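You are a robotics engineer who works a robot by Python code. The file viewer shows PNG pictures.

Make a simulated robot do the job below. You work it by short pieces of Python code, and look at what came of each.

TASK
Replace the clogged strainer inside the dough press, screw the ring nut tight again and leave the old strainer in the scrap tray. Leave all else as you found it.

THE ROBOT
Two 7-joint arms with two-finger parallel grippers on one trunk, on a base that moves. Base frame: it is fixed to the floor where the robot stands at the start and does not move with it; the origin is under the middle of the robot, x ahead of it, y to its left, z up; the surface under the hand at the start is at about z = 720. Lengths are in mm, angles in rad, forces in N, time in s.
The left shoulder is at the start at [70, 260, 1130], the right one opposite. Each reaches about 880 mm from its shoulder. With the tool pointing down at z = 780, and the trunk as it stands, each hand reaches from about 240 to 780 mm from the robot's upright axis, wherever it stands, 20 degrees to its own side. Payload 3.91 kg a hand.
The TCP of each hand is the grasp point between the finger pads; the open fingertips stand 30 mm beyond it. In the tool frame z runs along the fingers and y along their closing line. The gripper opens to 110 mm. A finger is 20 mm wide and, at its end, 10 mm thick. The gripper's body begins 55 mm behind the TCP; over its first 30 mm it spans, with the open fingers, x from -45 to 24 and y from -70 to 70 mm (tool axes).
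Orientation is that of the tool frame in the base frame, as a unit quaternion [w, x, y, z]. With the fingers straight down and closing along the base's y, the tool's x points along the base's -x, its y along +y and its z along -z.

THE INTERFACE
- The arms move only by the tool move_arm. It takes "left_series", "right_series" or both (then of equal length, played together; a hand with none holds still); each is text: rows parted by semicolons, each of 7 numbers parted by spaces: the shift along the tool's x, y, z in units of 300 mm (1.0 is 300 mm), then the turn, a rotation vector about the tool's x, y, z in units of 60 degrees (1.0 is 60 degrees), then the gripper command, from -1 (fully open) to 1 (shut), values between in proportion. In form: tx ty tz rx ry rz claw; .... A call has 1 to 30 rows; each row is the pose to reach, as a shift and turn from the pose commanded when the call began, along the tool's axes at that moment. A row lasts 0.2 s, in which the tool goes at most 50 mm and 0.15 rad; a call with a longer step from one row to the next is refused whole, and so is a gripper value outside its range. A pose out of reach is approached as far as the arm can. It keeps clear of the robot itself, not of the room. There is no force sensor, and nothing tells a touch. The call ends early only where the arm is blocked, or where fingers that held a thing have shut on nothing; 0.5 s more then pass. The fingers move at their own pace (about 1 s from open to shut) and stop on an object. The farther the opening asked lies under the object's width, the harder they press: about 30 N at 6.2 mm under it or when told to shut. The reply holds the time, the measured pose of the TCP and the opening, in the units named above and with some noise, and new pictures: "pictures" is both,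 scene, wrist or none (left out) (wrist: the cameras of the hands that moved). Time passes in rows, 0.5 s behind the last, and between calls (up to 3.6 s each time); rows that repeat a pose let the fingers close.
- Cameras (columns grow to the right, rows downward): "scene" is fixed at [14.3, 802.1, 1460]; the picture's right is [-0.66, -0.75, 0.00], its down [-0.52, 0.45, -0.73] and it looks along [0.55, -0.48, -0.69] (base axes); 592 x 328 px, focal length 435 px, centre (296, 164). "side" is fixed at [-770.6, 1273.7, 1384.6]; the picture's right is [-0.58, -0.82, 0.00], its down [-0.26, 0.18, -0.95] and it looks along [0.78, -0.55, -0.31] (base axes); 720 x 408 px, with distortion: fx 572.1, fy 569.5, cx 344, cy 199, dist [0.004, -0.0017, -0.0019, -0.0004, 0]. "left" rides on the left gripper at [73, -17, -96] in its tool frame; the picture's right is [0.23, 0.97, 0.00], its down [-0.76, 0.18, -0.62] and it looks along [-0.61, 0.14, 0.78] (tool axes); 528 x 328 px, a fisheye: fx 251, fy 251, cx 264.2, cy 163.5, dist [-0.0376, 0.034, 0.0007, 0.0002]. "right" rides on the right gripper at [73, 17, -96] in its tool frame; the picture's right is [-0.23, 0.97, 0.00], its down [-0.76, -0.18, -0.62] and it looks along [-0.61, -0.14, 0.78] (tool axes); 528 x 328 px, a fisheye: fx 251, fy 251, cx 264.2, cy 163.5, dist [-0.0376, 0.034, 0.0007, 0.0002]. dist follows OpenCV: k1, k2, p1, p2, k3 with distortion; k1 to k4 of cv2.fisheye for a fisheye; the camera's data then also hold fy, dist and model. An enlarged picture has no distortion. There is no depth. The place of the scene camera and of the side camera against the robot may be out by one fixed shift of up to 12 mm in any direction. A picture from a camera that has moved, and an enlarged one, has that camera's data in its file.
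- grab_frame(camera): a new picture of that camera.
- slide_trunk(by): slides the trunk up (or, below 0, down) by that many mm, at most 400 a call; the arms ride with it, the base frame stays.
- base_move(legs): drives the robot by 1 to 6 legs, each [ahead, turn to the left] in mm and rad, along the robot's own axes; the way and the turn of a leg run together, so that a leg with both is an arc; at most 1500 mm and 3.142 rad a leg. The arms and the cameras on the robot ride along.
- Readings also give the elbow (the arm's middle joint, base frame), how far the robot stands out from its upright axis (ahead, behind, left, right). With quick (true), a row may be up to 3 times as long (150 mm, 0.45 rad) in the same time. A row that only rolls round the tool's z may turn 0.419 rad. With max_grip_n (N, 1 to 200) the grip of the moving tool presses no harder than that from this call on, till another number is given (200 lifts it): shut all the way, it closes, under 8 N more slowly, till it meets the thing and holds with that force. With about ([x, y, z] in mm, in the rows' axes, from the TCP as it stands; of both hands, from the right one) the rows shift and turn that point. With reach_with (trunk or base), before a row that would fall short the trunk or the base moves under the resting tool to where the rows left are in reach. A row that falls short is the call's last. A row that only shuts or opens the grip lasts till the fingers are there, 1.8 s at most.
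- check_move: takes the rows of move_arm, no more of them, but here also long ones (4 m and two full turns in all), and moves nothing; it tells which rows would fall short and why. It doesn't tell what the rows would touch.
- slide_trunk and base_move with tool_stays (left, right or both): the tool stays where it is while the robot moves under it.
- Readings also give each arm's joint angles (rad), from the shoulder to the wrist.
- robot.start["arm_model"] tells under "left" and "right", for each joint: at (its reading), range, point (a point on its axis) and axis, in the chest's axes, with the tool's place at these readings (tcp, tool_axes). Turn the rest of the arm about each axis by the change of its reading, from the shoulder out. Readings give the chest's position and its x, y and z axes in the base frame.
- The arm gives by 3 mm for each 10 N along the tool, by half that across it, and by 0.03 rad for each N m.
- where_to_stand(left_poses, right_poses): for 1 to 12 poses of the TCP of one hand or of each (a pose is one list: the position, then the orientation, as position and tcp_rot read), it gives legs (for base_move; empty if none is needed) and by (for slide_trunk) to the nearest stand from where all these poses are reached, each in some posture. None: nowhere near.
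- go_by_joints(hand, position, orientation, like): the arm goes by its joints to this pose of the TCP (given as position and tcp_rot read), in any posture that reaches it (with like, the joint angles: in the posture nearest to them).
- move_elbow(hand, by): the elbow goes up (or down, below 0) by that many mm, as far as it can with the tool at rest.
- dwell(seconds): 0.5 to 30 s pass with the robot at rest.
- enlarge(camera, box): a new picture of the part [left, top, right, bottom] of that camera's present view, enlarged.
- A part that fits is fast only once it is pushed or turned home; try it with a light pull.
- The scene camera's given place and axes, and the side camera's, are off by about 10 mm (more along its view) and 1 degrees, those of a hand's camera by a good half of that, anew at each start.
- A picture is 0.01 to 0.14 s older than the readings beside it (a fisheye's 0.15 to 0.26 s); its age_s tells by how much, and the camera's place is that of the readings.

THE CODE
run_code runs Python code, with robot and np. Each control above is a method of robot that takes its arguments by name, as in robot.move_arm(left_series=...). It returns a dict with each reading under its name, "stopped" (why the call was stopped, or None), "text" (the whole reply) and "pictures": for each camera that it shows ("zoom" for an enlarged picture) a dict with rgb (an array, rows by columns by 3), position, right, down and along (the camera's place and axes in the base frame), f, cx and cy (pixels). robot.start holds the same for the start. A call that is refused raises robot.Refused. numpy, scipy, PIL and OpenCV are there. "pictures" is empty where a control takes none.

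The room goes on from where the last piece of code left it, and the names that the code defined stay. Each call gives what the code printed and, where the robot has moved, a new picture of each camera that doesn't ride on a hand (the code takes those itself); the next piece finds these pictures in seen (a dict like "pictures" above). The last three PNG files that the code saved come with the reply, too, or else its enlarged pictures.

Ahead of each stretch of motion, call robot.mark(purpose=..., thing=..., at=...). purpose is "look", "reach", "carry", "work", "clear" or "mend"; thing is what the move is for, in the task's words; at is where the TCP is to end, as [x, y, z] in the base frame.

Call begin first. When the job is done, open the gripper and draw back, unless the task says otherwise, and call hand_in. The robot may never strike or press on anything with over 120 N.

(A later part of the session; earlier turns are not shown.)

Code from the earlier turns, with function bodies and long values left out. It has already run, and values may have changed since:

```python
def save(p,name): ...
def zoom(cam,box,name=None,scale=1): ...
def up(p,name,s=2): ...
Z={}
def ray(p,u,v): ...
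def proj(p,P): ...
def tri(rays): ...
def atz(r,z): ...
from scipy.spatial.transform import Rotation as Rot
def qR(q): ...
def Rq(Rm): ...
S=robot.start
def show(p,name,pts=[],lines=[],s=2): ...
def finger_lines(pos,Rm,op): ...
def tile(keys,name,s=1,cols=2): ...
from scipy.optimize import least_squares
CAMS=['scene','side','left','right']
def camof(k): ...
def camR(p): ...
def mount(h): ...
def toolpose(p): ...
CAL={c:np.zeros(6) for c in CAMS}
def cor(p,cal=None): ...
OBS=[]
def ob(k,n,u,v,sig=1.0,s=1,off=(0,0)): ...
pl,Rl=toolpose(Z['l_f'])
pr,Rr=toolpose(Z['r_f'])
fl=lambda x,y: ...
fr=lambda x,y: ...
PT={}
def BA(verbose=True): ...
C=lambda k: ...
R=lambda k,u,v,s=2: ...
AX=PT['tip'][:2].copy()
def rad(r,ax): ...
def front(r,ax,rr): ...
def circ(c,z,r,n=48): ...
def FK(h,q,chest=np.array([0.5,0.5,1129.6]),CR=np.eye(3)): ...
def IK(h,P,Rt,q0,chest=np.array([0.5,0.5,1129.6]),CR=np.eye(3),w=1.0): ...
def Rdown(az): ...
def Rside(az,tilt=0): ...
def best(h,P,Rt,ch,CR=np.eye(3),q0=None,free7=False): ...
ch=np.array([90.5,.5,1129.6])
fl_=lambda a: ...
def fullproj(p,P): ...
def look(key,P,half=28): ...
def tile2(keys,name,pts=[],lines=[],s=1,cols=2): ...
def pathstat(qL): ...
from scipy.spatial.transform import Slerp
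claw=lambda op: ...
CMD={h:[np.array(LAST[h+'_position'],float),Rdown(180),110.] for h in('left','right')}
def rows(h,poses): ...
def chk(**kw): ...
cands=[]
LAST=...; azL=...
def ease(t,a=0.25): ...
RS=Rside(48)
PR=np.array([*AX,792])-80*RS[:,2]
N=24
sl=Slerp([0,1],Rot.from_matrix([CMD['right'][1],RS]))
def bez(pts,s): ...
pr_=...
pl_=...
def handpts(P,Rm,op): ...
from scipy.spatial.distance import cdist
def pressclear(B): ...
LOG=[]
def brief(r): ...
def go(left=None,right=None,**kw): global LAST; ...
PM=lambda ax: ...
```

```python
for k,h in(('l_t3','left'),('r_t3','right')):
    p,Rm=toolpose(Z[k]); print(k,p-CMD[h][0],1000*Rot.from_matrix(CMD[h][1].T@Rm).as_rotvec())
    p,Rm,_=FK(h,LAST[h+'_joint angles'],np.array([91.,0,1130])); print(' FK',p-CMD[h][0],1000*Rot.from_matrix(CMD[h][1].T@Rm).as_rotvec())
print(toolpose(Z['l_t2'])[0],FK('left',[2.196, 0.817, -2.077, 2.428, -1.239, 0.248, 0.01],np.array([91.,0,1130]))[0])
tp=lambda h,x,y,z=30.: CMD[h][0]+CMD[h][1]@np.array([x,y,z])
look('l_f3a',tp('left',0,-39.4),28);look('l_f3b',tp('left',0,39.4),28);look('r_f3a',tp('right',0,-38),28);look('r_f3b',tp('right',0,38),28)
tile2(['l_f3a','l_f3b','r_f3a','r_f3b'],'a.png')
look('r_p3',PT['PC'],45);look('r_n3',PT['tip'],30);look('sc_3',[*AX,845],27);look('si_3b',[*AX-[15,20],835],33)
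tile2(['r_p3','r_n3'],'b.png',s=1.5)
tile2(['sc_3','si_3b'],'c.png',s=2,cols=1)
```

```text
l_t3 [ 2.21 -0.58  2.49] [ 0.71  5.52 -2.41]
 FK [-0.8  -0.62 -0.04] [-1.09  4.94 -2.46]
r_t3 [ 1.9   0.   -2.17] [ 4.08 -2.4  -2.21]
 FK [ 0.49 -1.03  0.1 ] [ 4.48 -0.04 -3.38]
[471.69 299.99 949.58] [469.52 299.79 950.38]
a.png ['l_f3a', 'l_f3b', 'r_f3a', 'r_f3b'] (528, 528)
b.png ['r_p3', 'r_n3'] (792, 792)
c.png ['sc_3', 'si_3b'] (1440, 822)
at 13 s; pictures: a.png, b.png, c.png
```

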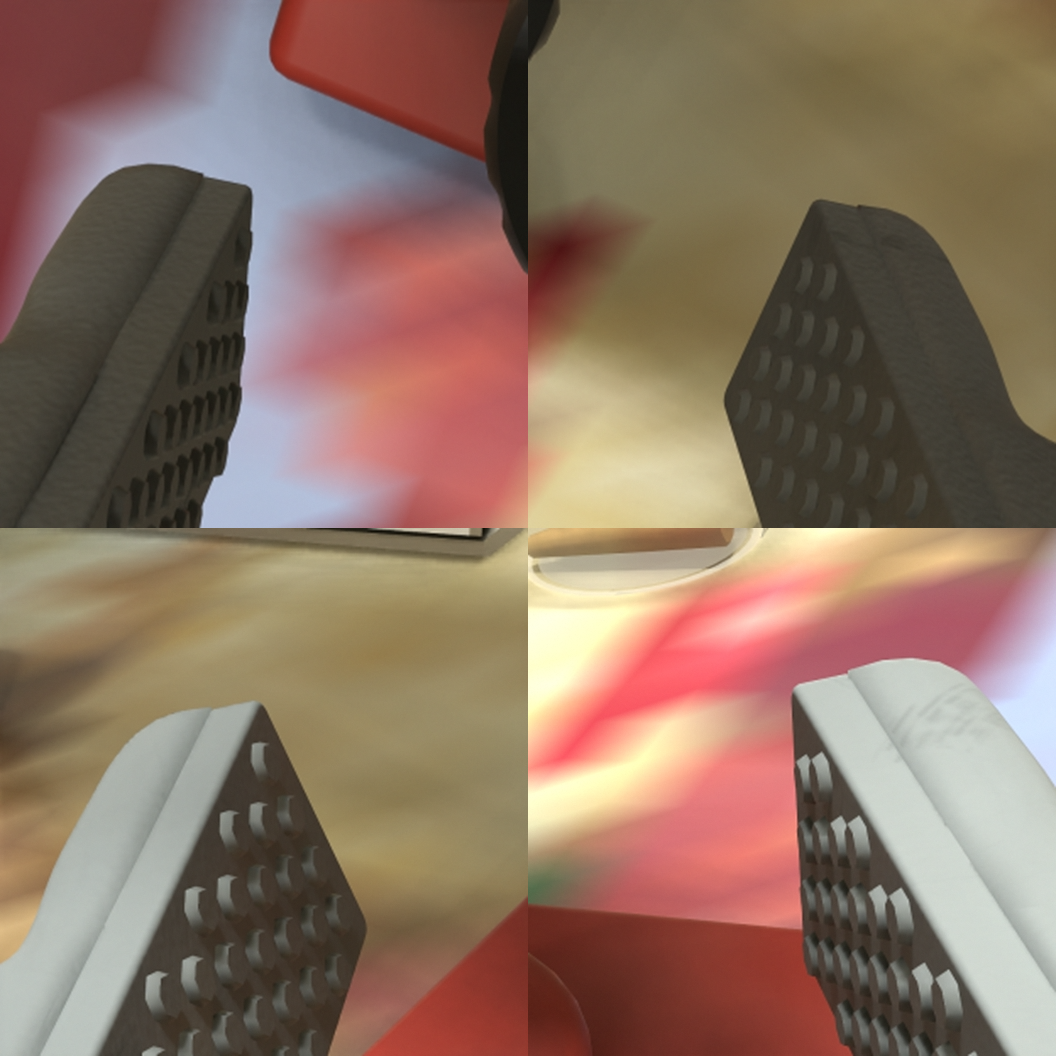

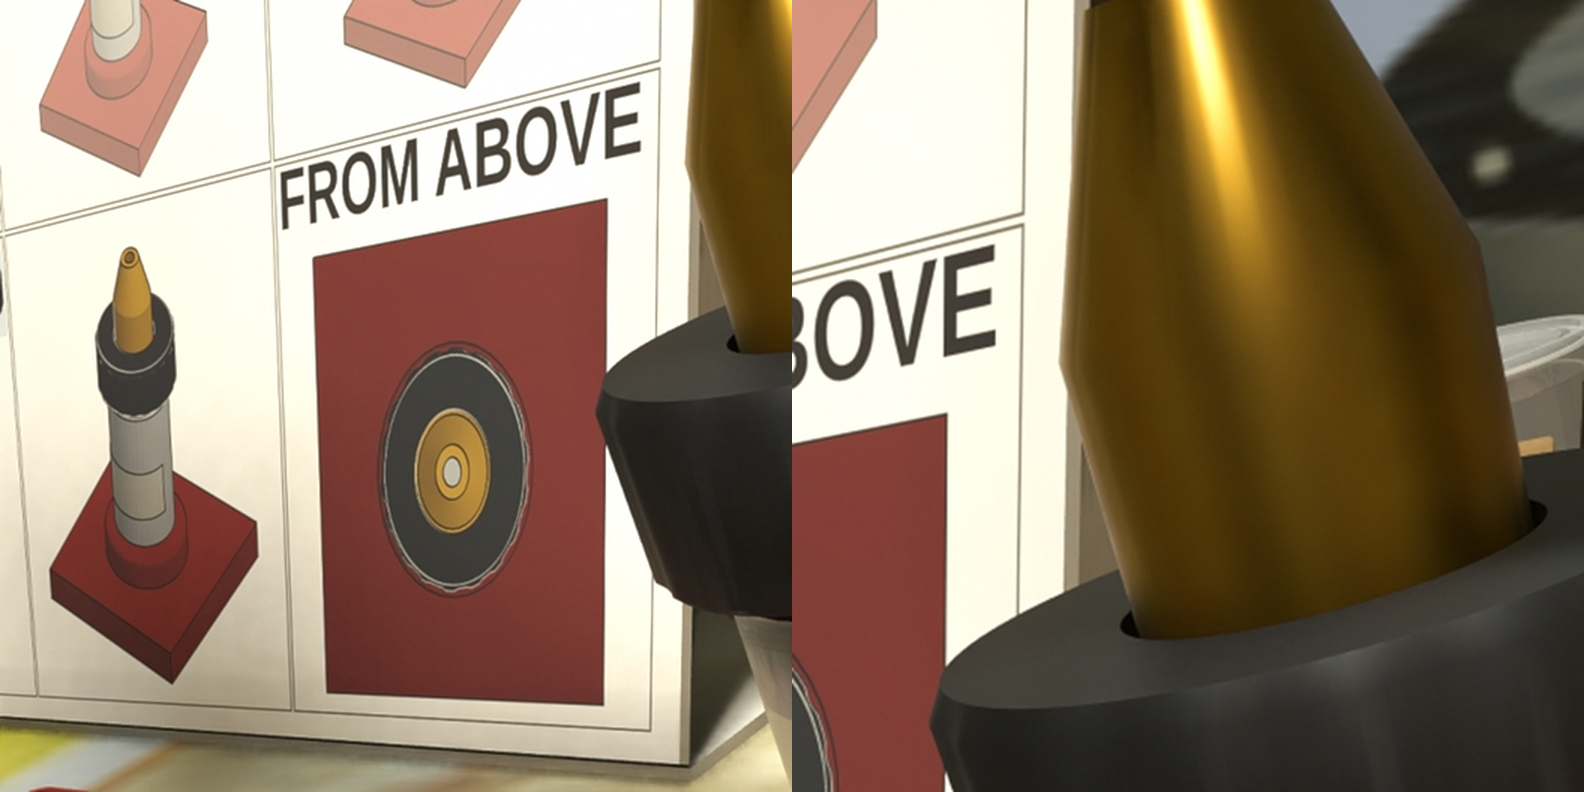

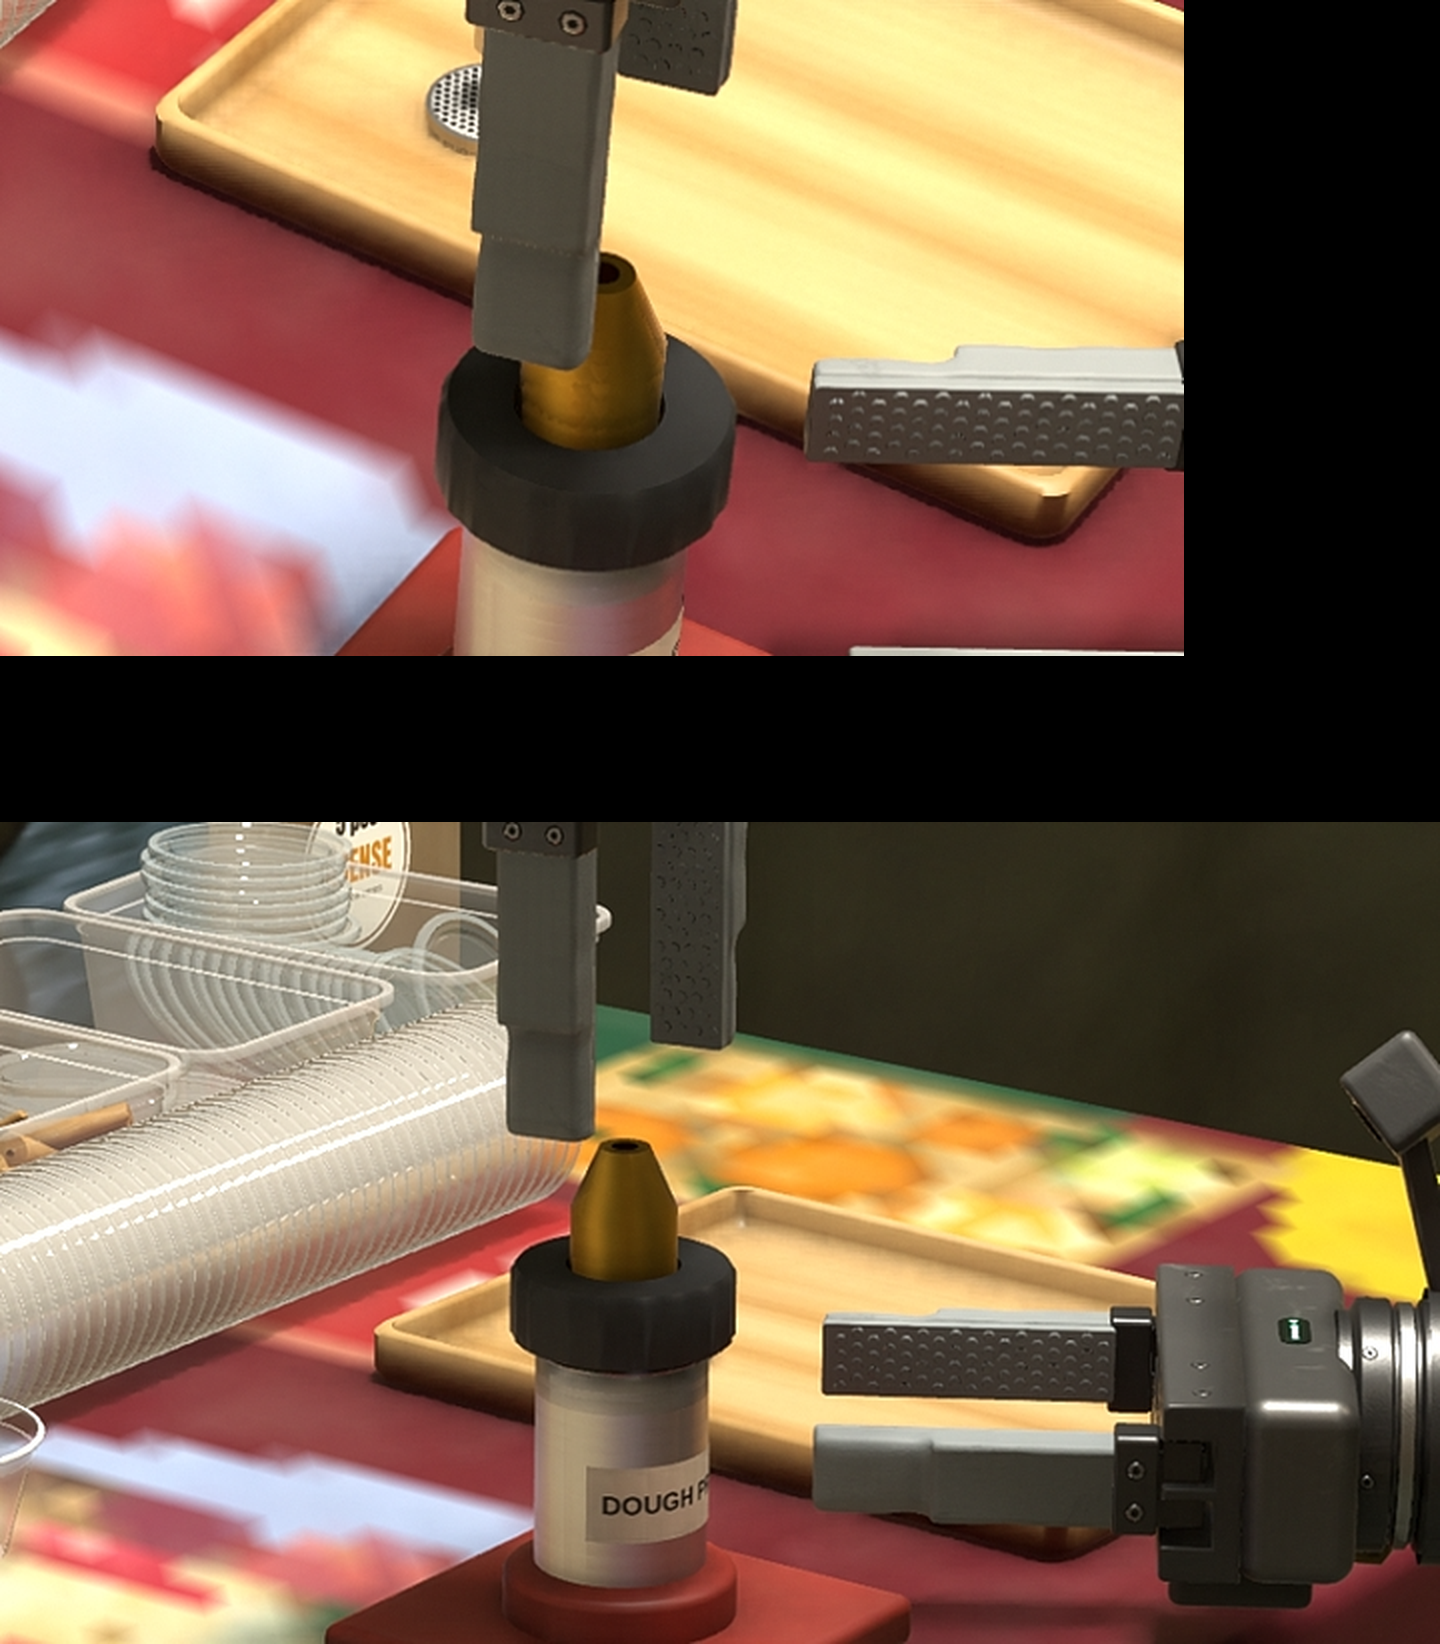

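```python
ST={}  # stand id -> dict(p0,R0,d)
def addstand(sid,h,r,view,cmd=None,chest=None):
    if chest is None: chest=np.array([91.,0,1130 if abs(r['chest position'][2]-1130)<3.5 else r['chest position'][2]])
    pf,Rf,_=FK(h,r[h+'_joint angles'],chest); pc,Rc=toolpose(view)
    ps=[pf,pc,np.array(r[h+'_position'])]; w=[1.5,.6,.8]
    if cmd is not None: ps.append(np.array(cmd)); w.append(1.5)
    ST[sid]=dict(p0=np.average(ps,0,w),R0=Rot.from_matrix([Rf,Rc,qR(r[h+'_tcp_rot'])]).mean().as_matrix(),d=np.zeros(6))
r1={'left_position':[523.8,374.3,1037.0],'left_tcp_rot':[0,0,1,.001],'left_joint angles':S['left_joint angles'],'right_position':[546.5,36.8,1051.0],'right_tcp_rot':[.001,0,1,0],'right_joint angles':S['right_joint angles'],'chest position':[0,0,1130]}
r2={'left_position':[471.1,299.8,950.5],'left_tcp_rot':[0,1,.018,0],'left_joint angles':[2.196,0.817,-2.077,2.428,-1.239,0.248,0.01],'chest position':[0,0,1130]}
addstand('l0','left',S,Z['l_f'],chest=np.array([0,0,1130.]));addstand('r0','right',S,Z['r_f'],chest=np.array([0,0,1130.]))
addstand('l1','left',r1,Z['l_t1']);addstand('r1','right',r1,Z['r_t1']);addstand('l2','left',r2,Z['l_t2'],[470,300,950])
addstand('l3','left',LAST,Z['l_t3'],CMD['left'][0]);addstand('r3','right',LAST,Z['r_t3'],CMD['right'][0])
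for k,z in Z.items():
    if z['cam'] in('left','right'):
        p=toolpose(z)[0]; z['st']=min([s for s in ST if s[0]==z['cam'][0]],key=lambda s:np.linalg.norm(ST[s]['p0']-p))
def stpose(s,d=None):
    d=ST[s]['d'] if d is None else d; return ST[s]['p0']+d[:3],ST[s]['R0']@Rot.from_rotvec(d[3:]).as_matrix()
def cor(p,cal=None,sd=None,pose=None):
    c=(cal or CAL)[p['cam']]
    if 'st' in p or pose is not None:
        tp_,tR=pose if pose is not None else stpose(p['st'],sd[p['st']] if sd else None); mp,mR=mount(p['cam']); R0=tR@mR; P0=tp_+tR@mp
    else: R0=camR(p); P0=p['position']
    R1=R0@Rot.from_rotvec(c[3:]).as_matrix(); q=dict(p); q['position']=P0+R0@c[:3]; q['right'],q['down'],q['along']=R1.T; return q
# re-express finger observations in tool frames: (stand, sign x, sign y, opening)
new=[]
for k,nm,u,v,sg in OBS:
    if not isinstance(nm,(str,tuple)):
        s,(pp,RR)=('l0',(pl,Rl)) if np.linalg.norm(nm-pl)<100 else ('r0',(pr,Rr)); t=RR.T@(nm-pp); nm=(s,np.sign(t[0]),np.sign(t[1]),110)
    new.append((k,nm,u,v,sg))
OBS[:]=new
ob('l_f3a',('l3',1,-1,78.7),253,186,3)
ob('l_f3b',('l3',1,1,78.7),816,198,3,1,(528,0));ob('l_f3b',('l3',-1,1,78.7),723,400,3,1,(528,0))
ob('r_f3a',('r3',1,-1,75.9),263,701,3,1,(0,528));ob('r_f3a',('r3',-1,-1,75.9),367,929,3,1,(0,528))
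ob('r_f3b',('r3',1,1,75.9),791,686,3,1,(528,528));ob('r_f3b',('r3',-1,1,75.9),804,957,6,1,(528,528))
ob('si_3b',('r3',-1,1,75.9),822,1394,1,2,(0,822));ob('si_3b',('r3',1,1,75.9),823,1325,1,2,(0,822))
ob('sc_3',('r3',-1,1,75.9),805,460,1.2,2);ob('sc_3',('r3',1,1,75.9),813,389,1.2,2)
ob('si_3b',('l3',-1,-1,78.7),649,1043,1,2,(0,822));ob('si_3b',('l3',1,-1,78.7),721,1050,1.5,2,(0,822))
ob('sc_3',('l3',-1,-1,78.7),619,75,1.5,2);ob('sc_3',('l3',1,-1,78.7),716,97,1.5,2)
for nm,(u,v) in zip(['TL','TR','BR','BL','PC'],[(313,257.5),(607.5,198.5),(603.5,705),(326.5,692.5),(452,472)]): ob('r_p3',nm,u,v,1,1.5)
ob('l_t3','tip',389,550,.7,1.5);ob('l_p3','BL',349.5,139,1);ob('l_k3','knob',820.5,291,1.5,1,(528,0));ob('l_k3','disc',894,246,1.5,1,(528,0))
ob('si_3b','tip',625,1145,.7,2,(0,822))
FG=np.array([10,0.5,30.])
def BA():
    global FG
    names=sorted({o[1] for o in OBS if isinstance(o[1],str)}); sts=sorted({Z[o[0]]['st'] for o in OBS if 'st' in Z[o[0]]}|{o[1][0] for o in OBS if isinstance(o[1],tuple)})
    for nm in names:
        if nm not in PT: PT[nm]=tri([ray(cor(Z[k]),u,v) for k,m,u,v,_ in OBS if m==nm])[0]
    o1=24+3*len(names); o2=o1+6*len(sts)
    x0=np.concatenate([CAL[c] for c in CAMS]+[PT[a] for a in names]+[ST[s]['d'] for s in sts]+[FG])
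    pri={'scene':[10,10,16,.015,.015,.015],'side':[10,10,16,.015,.015,.015],'left':[4,4,8,.008,.008,.008],'right':[4,4,8,.008,.008,.008]}
    def f(x):
        cal={c:x[6*i:6*i+6] for i,c in enumerate(CAMS)}; P={a:x[24+3*i:27+3*i] for i,a in enumerate(names)}; sd={s:x[o1+6*i:o1+6*i+6] for i,s in enumerate(sts)}; fg=x[o2:]
        cs={k:cor(Z[k],cal,sd) for k in {o[0] for o in OBS}}; sp={s:stpose(s,sd[s]) for s in sts}
        def pt(a):
            if isinstance(a,str): return P[a]
            return sp[a[0]][0]+sp[a[0]][1]@np.array([a[1]*fg[0],a[2]*(a[3]/2+fg[1]),fg[2]])
        r=[(proj(cs[k],pt(a))-[u,v])/sg for k,a,u,v,sg in OBS]
        return np.concatenate(r+[cal[c]/pri[c] for c in CAMS]+[sd[s]/[.6,.6,.6,.001,.001,.001] for s in sts]+[(fg-[10,.5,30])/[.5,.5,.3]])
    sc_=np.concatenate([[1,1,1,.002,.002,.002]*4,np.ones(3*len(names)),[1,1,1,.002,.002,.002]*len(sts),np.ones(3)])
    s=least_squares(f,x0,x_scale=sc_,loss='soft_l1',f_scale=2,max_nfev=15)
    x=s.x; sd=np.sqrt(np.diag(np.linalg.inv(s.jac.T@s.jac)))
    for i,c in enumerate(CAMS): CAL[c]=x[6*i:6*i+6]; print(c,CAL[c][:3],np.degrees(CAL[c][3:]),'sd',sd[6*i:6*i+3],np.degrees(sd[6*i+3:6*i+6]))
    for i,a in enumerate(names): PT[a]=x[24+3*i:27+3*i]; print(a,PT[a],sd[24+3*i:27+3*i])
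    for i,a in enumerate(sts): ST[a]['d']=x[o1+6*i:o1+6*i+6]; print(a,ST[a]['d'][:3],1000*ST[a]['d'][3:],stpose(a)[0])
    FG=x[o2:]; print('FG',FG)
    r=s.fun[:2*len(OBS)].reshape(-1,2); print('rms',np.sqrt((r**2).mean()))
    for o,e in zip(OBS,r):
        if np.abs(e).max()>1.8: print('  big',o[0],o[1],e)
BA(); AX=PT['tip'][:2].copy()
print('left true-cmd',stpose('l3')[0]-CMD['left'][0],'right',stpose('r3')[0]-CMD['right'][0])
dz=PT['tip'][2]-859.73
PM=lambda ax:[circ(ax,828.6+dz,26.5),circ(ax,809.6+dz,27),circ(ax,859.73+dz,6.3),circ(ax,750.7+dz,21.9)]
tile2(['l_t3','r_t3'],'a.png',pts=list(PT.values()),lines=PM(AX),s=1.5)
```

```text
scene [-4.96  2.47 -7.83] [-0.31  0.02 -0.65] sd [1.66 1.66 2.14] [0.1  0.1  0.09]
side [-3.16  4.67 -0.64] [-0.03  0.25  0.46] sd [4.58 4.72 3.78] [0.16 0.15 0.08]
left [-0.06  1.22 -4.27] [-0.24  0.21  0.27] sd [0.24 0.3  0.51] [0.08 0.08 0.07]
right [-0.86  0.29 13.15] [-0.09  0.18  0.13] sd [0.21 0.29 0.53] [0.08 0.07 0.07]
BL [550.11 512.41 736.29] [0.47 0.67 0.72]
BR [578.85 413.38 736.3 ] [0.46 0.52 0.67]
PC [589.23 470.15 780.73] [0.48 0.58 0.66]
TL [599.47 526.84 825.43] [0.52 0.67 0.65]
TR [628.23 427.76 825.44] [0.52 0.51 0.61]
disc [712.68  66.39 728.47] [0.81 0.51 0.98]
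knob [712.82  66.39 754.69] [0.8  0.49 0.92]
lab0 [525.95 240.6  762.31] [0.74 0.65 0.9 ]
lab1 [526.84 240.26 781.67] [0.85 0.75 0.89]
tip [536.59 221.07 860.  ] [0.31 0.3  0.45]
l0 [ 0.1  -0.13  0.07] [ 0.09 -0.19  0.42] [ 433.09  373.59 1035.8 ]
l1 [ 0.57 -0.19 -0.56] [ 0.47 -0.04 -0.02] [ 524.76  373.57 1035.78]
l2 [-0.15 -0.63  1.21] [-0.85  0.75 -0.07] [470.12 299.26 951.37]
l3 [0.13 0.22 0.01] [-0.29 -0.42 -0.4 ] [537.68 221.06 905.48]
r0 [-0.3   0.55 -0.18] [ 0.68 -0.03 -0.29] [ 455.09   38.03 1050.59]
r1 [ 1.09  0.54 -0.64] [-0.59  0.27  0.53] [ 547.21   37.65 1050.44]
r3 [ 0.66 -0.49 -0.24] [-0.59  0.11 -0.27] [485.36 160.45 791.34]
FG [ 9.66  0.5  30.18]
rms 0.4509414164540744
left true-cmd [ 0.05 -0.03  0.48] right [ 1.26 -1.19 -0.66]
a.png ['l_t3', 'r_t3'] (792, 792)
at 13 s; pictures: a.png
```

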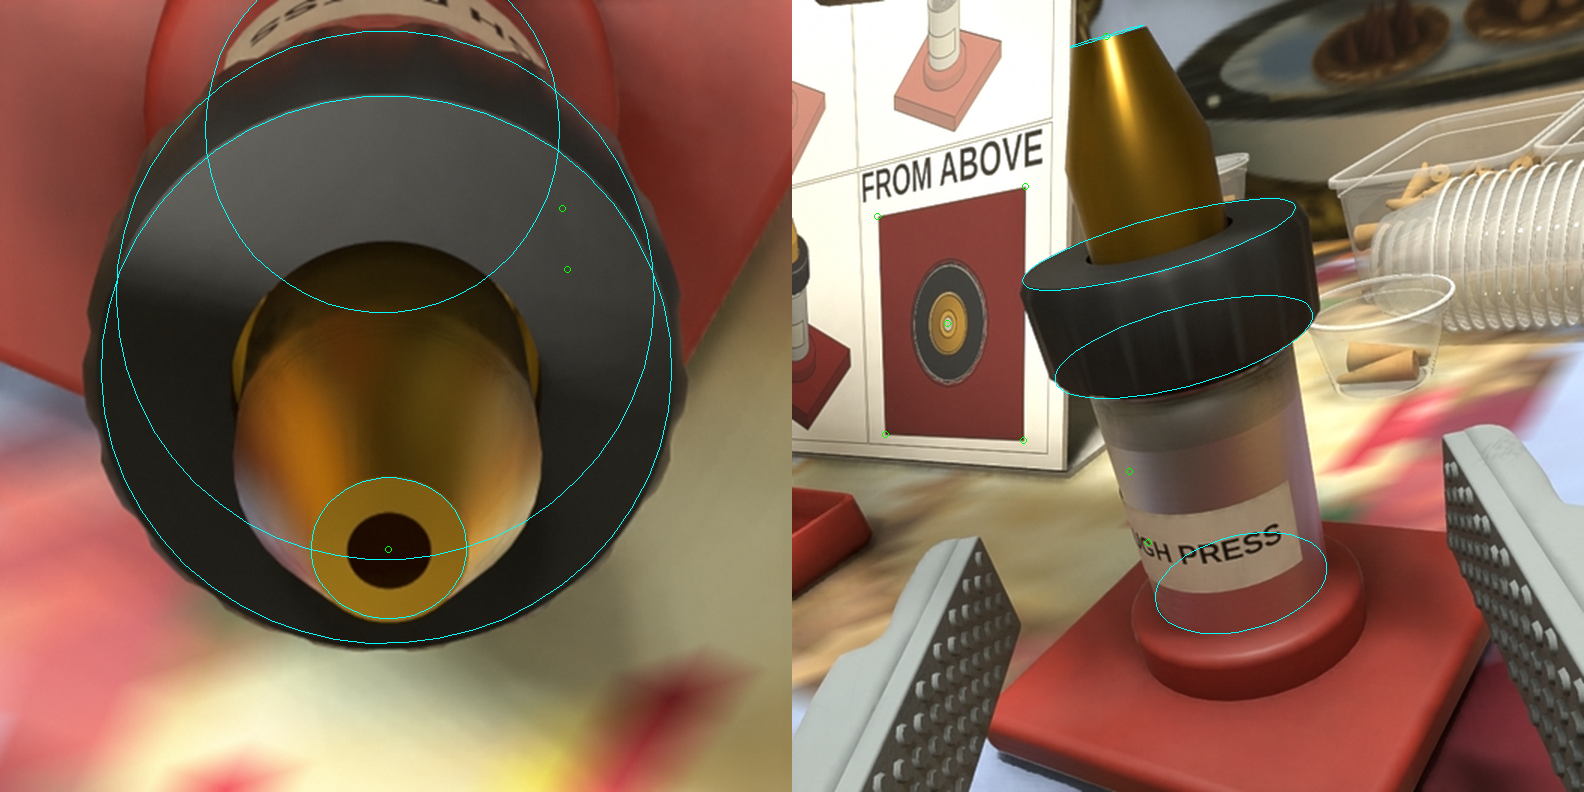

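```python
CMD['right'][0]=CMD['right'][0]+np.array([1.0,-1.0,-.5])
def seg(a,b,n,e=.3):
    # a,b = (pos, az, opening) for a hand pointing down
    return [(np.array(a[0],float)+(np.array(b[0],float)-a[0])*ease((i+1)/n,e),Rdown(a[1]+(b[1]-a[1])*ease((i+1)/n,e)),a[2]+(b[2]-a[2])*ease((i+1)/n,e)) for i in range(n)]
PG=np.array([*AX,790])-12*RS[:,2]
p0=CMD['right'][0]
pr_=[(p0+(PG-p0)*ease((i+1)/6,.3),RS,75-13*ease((i+1)/6)) for i in range(6)]+[(PG,RS,50),(PG,RS,40),(PG,RS,0)]
azL=-163
pl_=seg((CMD['left'][0],-152,80),([*AX,841.5],azL,72),9)
robot.mark(purpose="reach",thing="dough press barrel and ring nut",at=fl_([*AX,841.5]))
go(left=pl_,right=pr_)
SN=[3]
def stand(h,view,free=True):
    SN[0]+=1; s=h[0]+str(SN[0]); addstand(s,h,LAST,view,CMD[h][0] if free else None); return s
CUR={}
def lk(key,P,half=28):
    z=look(key,P,half); h=z['cam']
    if h in('left','right'):
        if CUR.get(h,(None,))[0]!=LAST['time']: CUR[h]=(LAST['time'],stand(h,z))
        z['st']=CUR[h][1]
    return z
lk('l_4',[*AX,835],70);lk('r_4',[*AX,805],140);lk('si_4',[*AX,850],50)
tile2(['l_4','r_4'],'a.png',lines=PM(AX),s=1.5); show(C('si_4'),'b.png',lines=PM(AX))
```

```text
t 14.8 stopped None chest z 1130.2
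  left [536.6, 221.0, 842.7] err [ 0.01 -0.07  1.2 ] rot err(mrad) [-2.57  3.66 -0.38] open 72.9 [1.864, 0.522, -2.121, 2.112, -1.103, 0.023, -2.89]
  right [528.7, 211.2, 788.9] err [ 0.14 -0.95 -1.1 ] rot err(mrad) [ 2.86  2.15 -5.6 ] open 43.5 [0.443, -0.023, -1.485, 1.541, 0.593, -0.281, -2.803]
["left joints allow a turn about the tool's z of: [0.0, -5.934]", "right joints allow a turn about the tool's z of: [1.745, -0.873]"]
a.png ['l_4', 'r_4'] (792, 792)
at 15 s; pictures: scene, side, a.png, b.png
```

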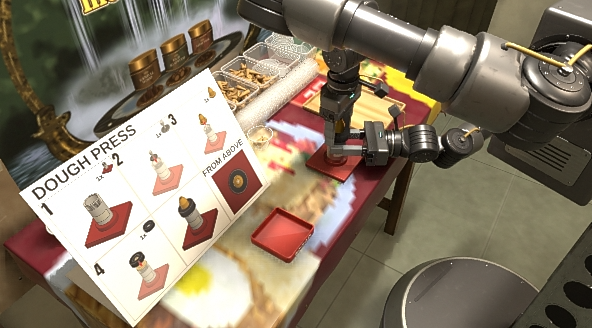

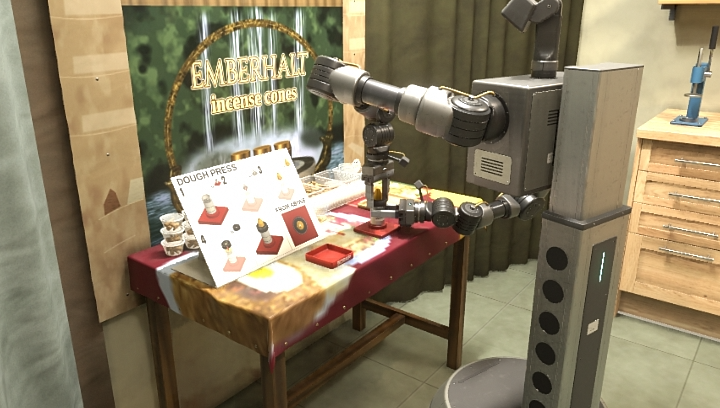

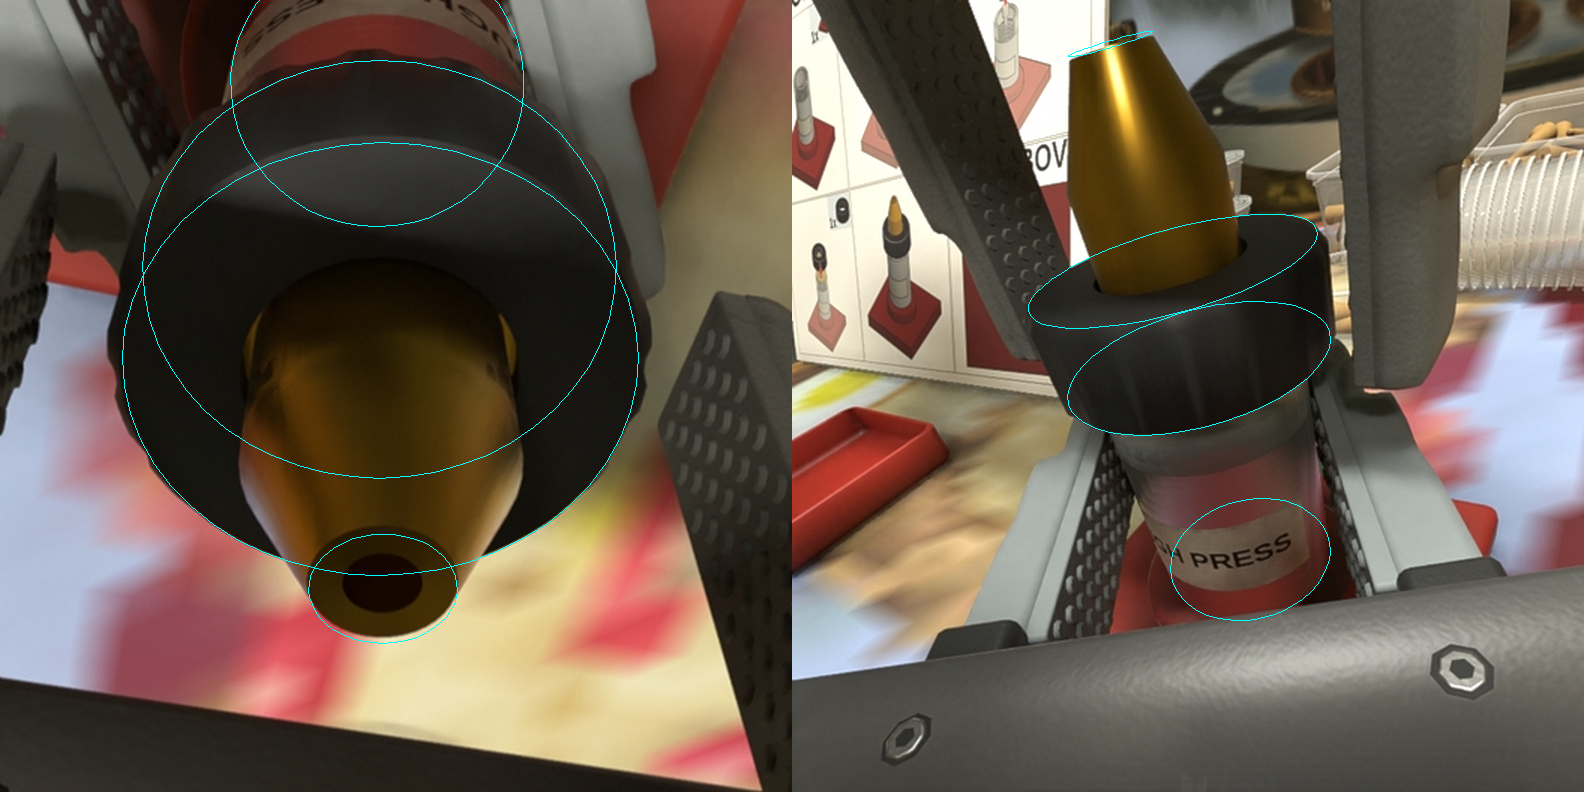

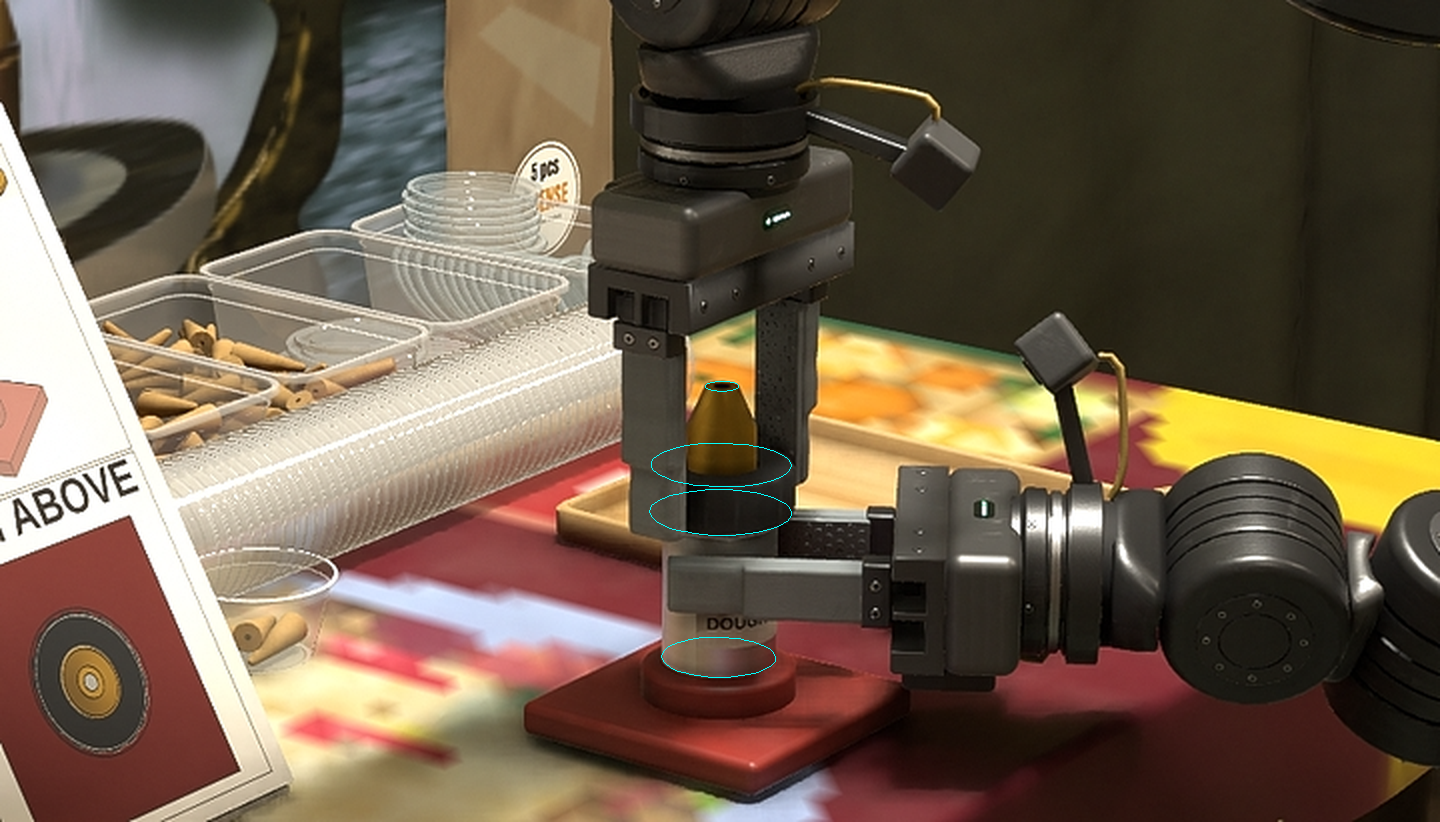

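```python
def lkbox(key,box):
    cam=camof(key); z=robot.enlarge(camera=cam,box=box)['pictures']['zoom']; z['cam']=cam; Z[key]=z
    if cam in('left','right'):
        if CUR.get(cam,(None,))[0]!=LAST['time']: CUR[cam]=(LAST['time'],stand(cam,z))
        z['st']=CUR[cam][1]
    return z
g=robot.grab_frame(camera='right')['pictures']['right']; g['cam']='right'; print(fullproj(cor(g),[*AX,820]))
u,v=fullproj(cor(g),[*AX,820]); RB=[int(u-85),0,int(u+85),150]
RST=Z['r_4']['st']
def rlook(key,box=None):
    z=robot.enlarge(camera='right',box=box or RB)['pictures']['zoom']; z['cam']='right'; z['st']=RST; Z[key]=z; return z
def gam(k,g=.55):
    z=dict(Z[k]); z['rgb']=(255*(Z[k]['rgb']/255.)**g).astype(np.uint8); Z[k+'g']=z; return k+'g'
rlook('r_ref'); SB=[345,180,410,245]; lkbox('si_ref',SB); CB=[290,105,390,190]; lkbox('sc_ref',CB)
P0=np.array([*AX,841.5])
robot.mark(purpose="work",thing="ring nut",at=fl_(P0+[0,0,1]))
go(left=[(P0,Rdown(azL),60),(P0,Rdown(azL),0)]+seg((P0,azL,0),(P0+[0,0,1.3],azL+150,0),11))
azL+=150
rlook('r_5');lkbox('si_5',SB);lk('l_5',[*AX,835],70)
tile2([gam('r_ref'),gam('r_5')],'a.png',lines=PM(AX),s=1.5); show(C('si_5'),'b.png',lines=PM(AX)); tile2([gam('l_4'),gam('l_5')],'c.png',lines=PM(AX),s=1.5)
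```

```text
[248.25  83.85]
t 18.2 stopped None chest z 1129.7
  left [537.1, 220.3, 842.7] err [ 0.51 -0.77 -0.1 ] rot err(mrad) [ 0.23  1.99 -2.49] open 56.2 [1.806, 0.553, -2.019, 2.117, -1.192, 0.005, -0.274]
  right [528.7, 211.2, 788.9] err [ 0.14 -0.95 -1.1 ] rot err(mrad) [-0.3   2.01 -2.44] open 43.5 [0.442, -0.024, -1.485, 1.541, 0.597, -0.283, -2.805]
["left joints allow a turn about the tool's z of: [2.618, -3.316]"]
a.png ['r_refg', 'r_5g'] (792, 792)
c.png ['l_4g', 'l_5g'] (792, 792)
at 18 s; pictures: scene, side, a.png, b.png, c.png
```

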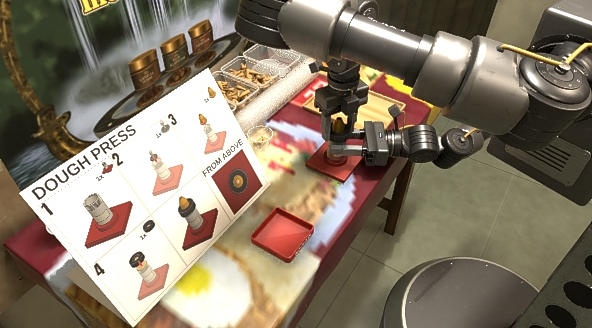

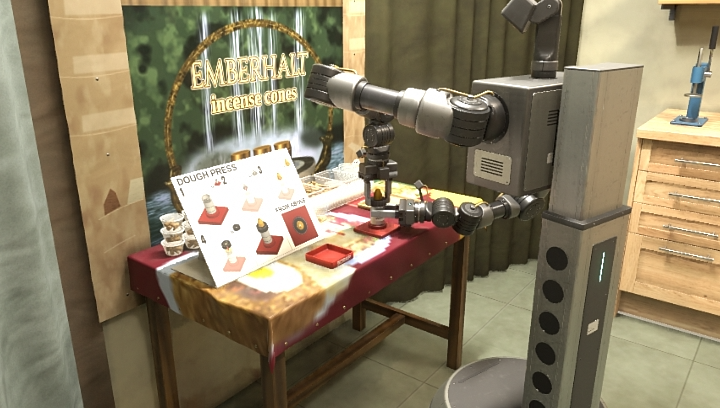

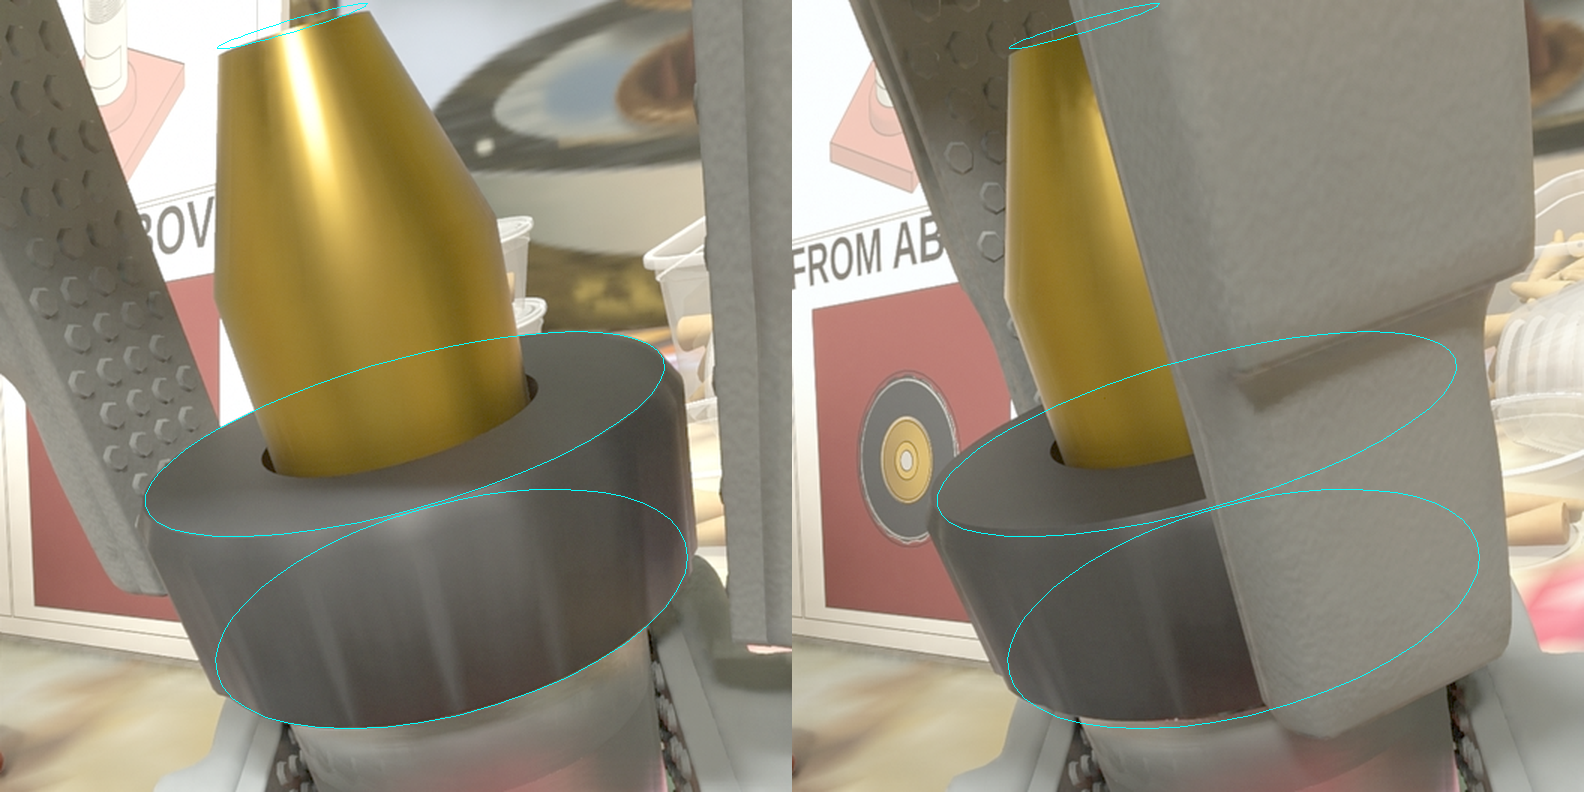

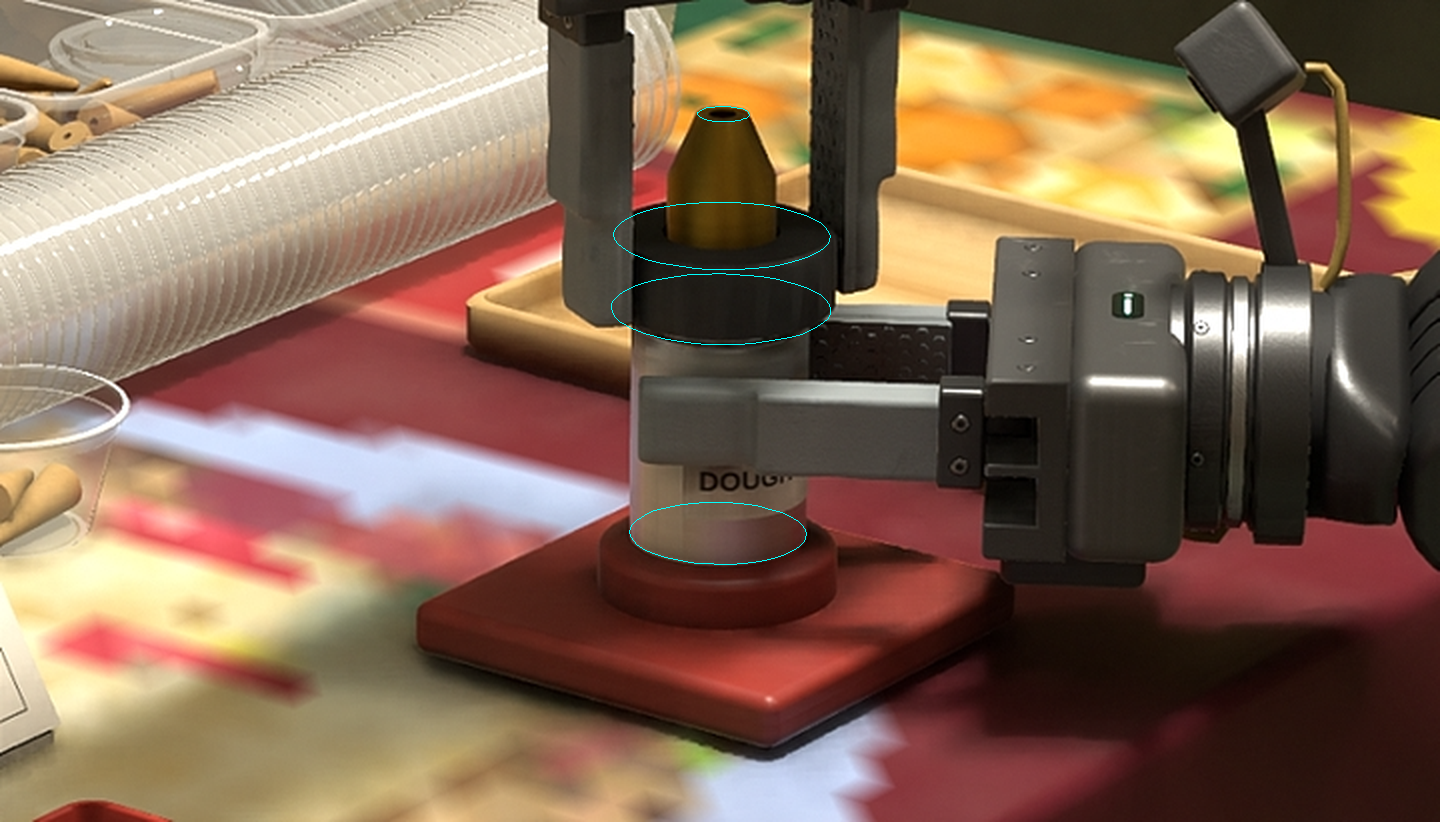

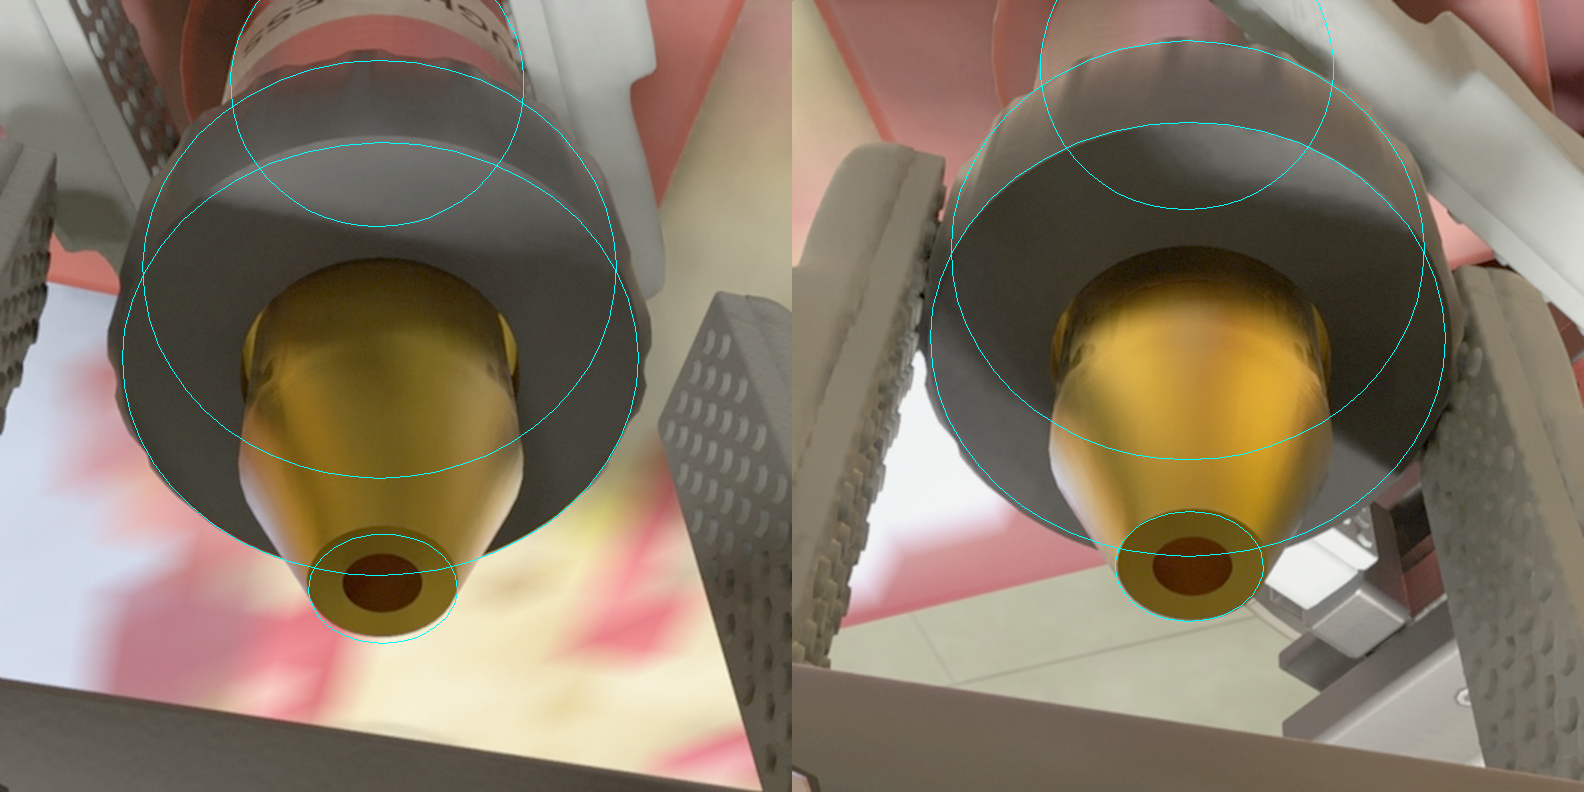

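```python
robot.mark(purpose="work",thing="ring nut",at=fl_(P0+[0,0,3.6]))
go(left=seg((CMD['left'][0],azL,0),(P0+[0,0,3.6],azL+180,0),11,.25))
azL+=180
rlook('r_6');lkbox('si_6',SB);lk('l_6',[*AX,835],70)
NM=lambda d,ax=None:[circ(AX if ax is None else ax,828.87+d,26.5),circ(AX if ax is None else ax,809.87+d,27)]
tile2([gam('r_6'),gam('l_6')],'a.png',lines=NM(0)+NM(2),s=1.5); show(C('si_6'),'b.png',lines=NM(0))
```

```text
t 20.8 stopped None chest z 1129.5
  left [538.4, 220.7, 843.7] err [ 1.81 -0.37 -1.4 ] rot err(mrad) [ 0.23  1.99 -4.47] open 56.2 [1.768, 0.565, -1.953, 2.11, -1.25, 0.007, 2.862]
  right [528.8, 211.3, 788.9] err [ 0.24 -0.85 -1.1 ] rot err(mrad) [-1.6   1.43 -3.74] open 43.5 [0.442, -0.024, -1.485, 1.543, 0.597, -0.284, -2.806]
["left joints allow a turn about the tool's z of: [5.934, -0.175]"]
a.png ['r_6g', 'l_6g'] (792, 792)
at 21 s; pictures: scene, side, a.png, b.png
```

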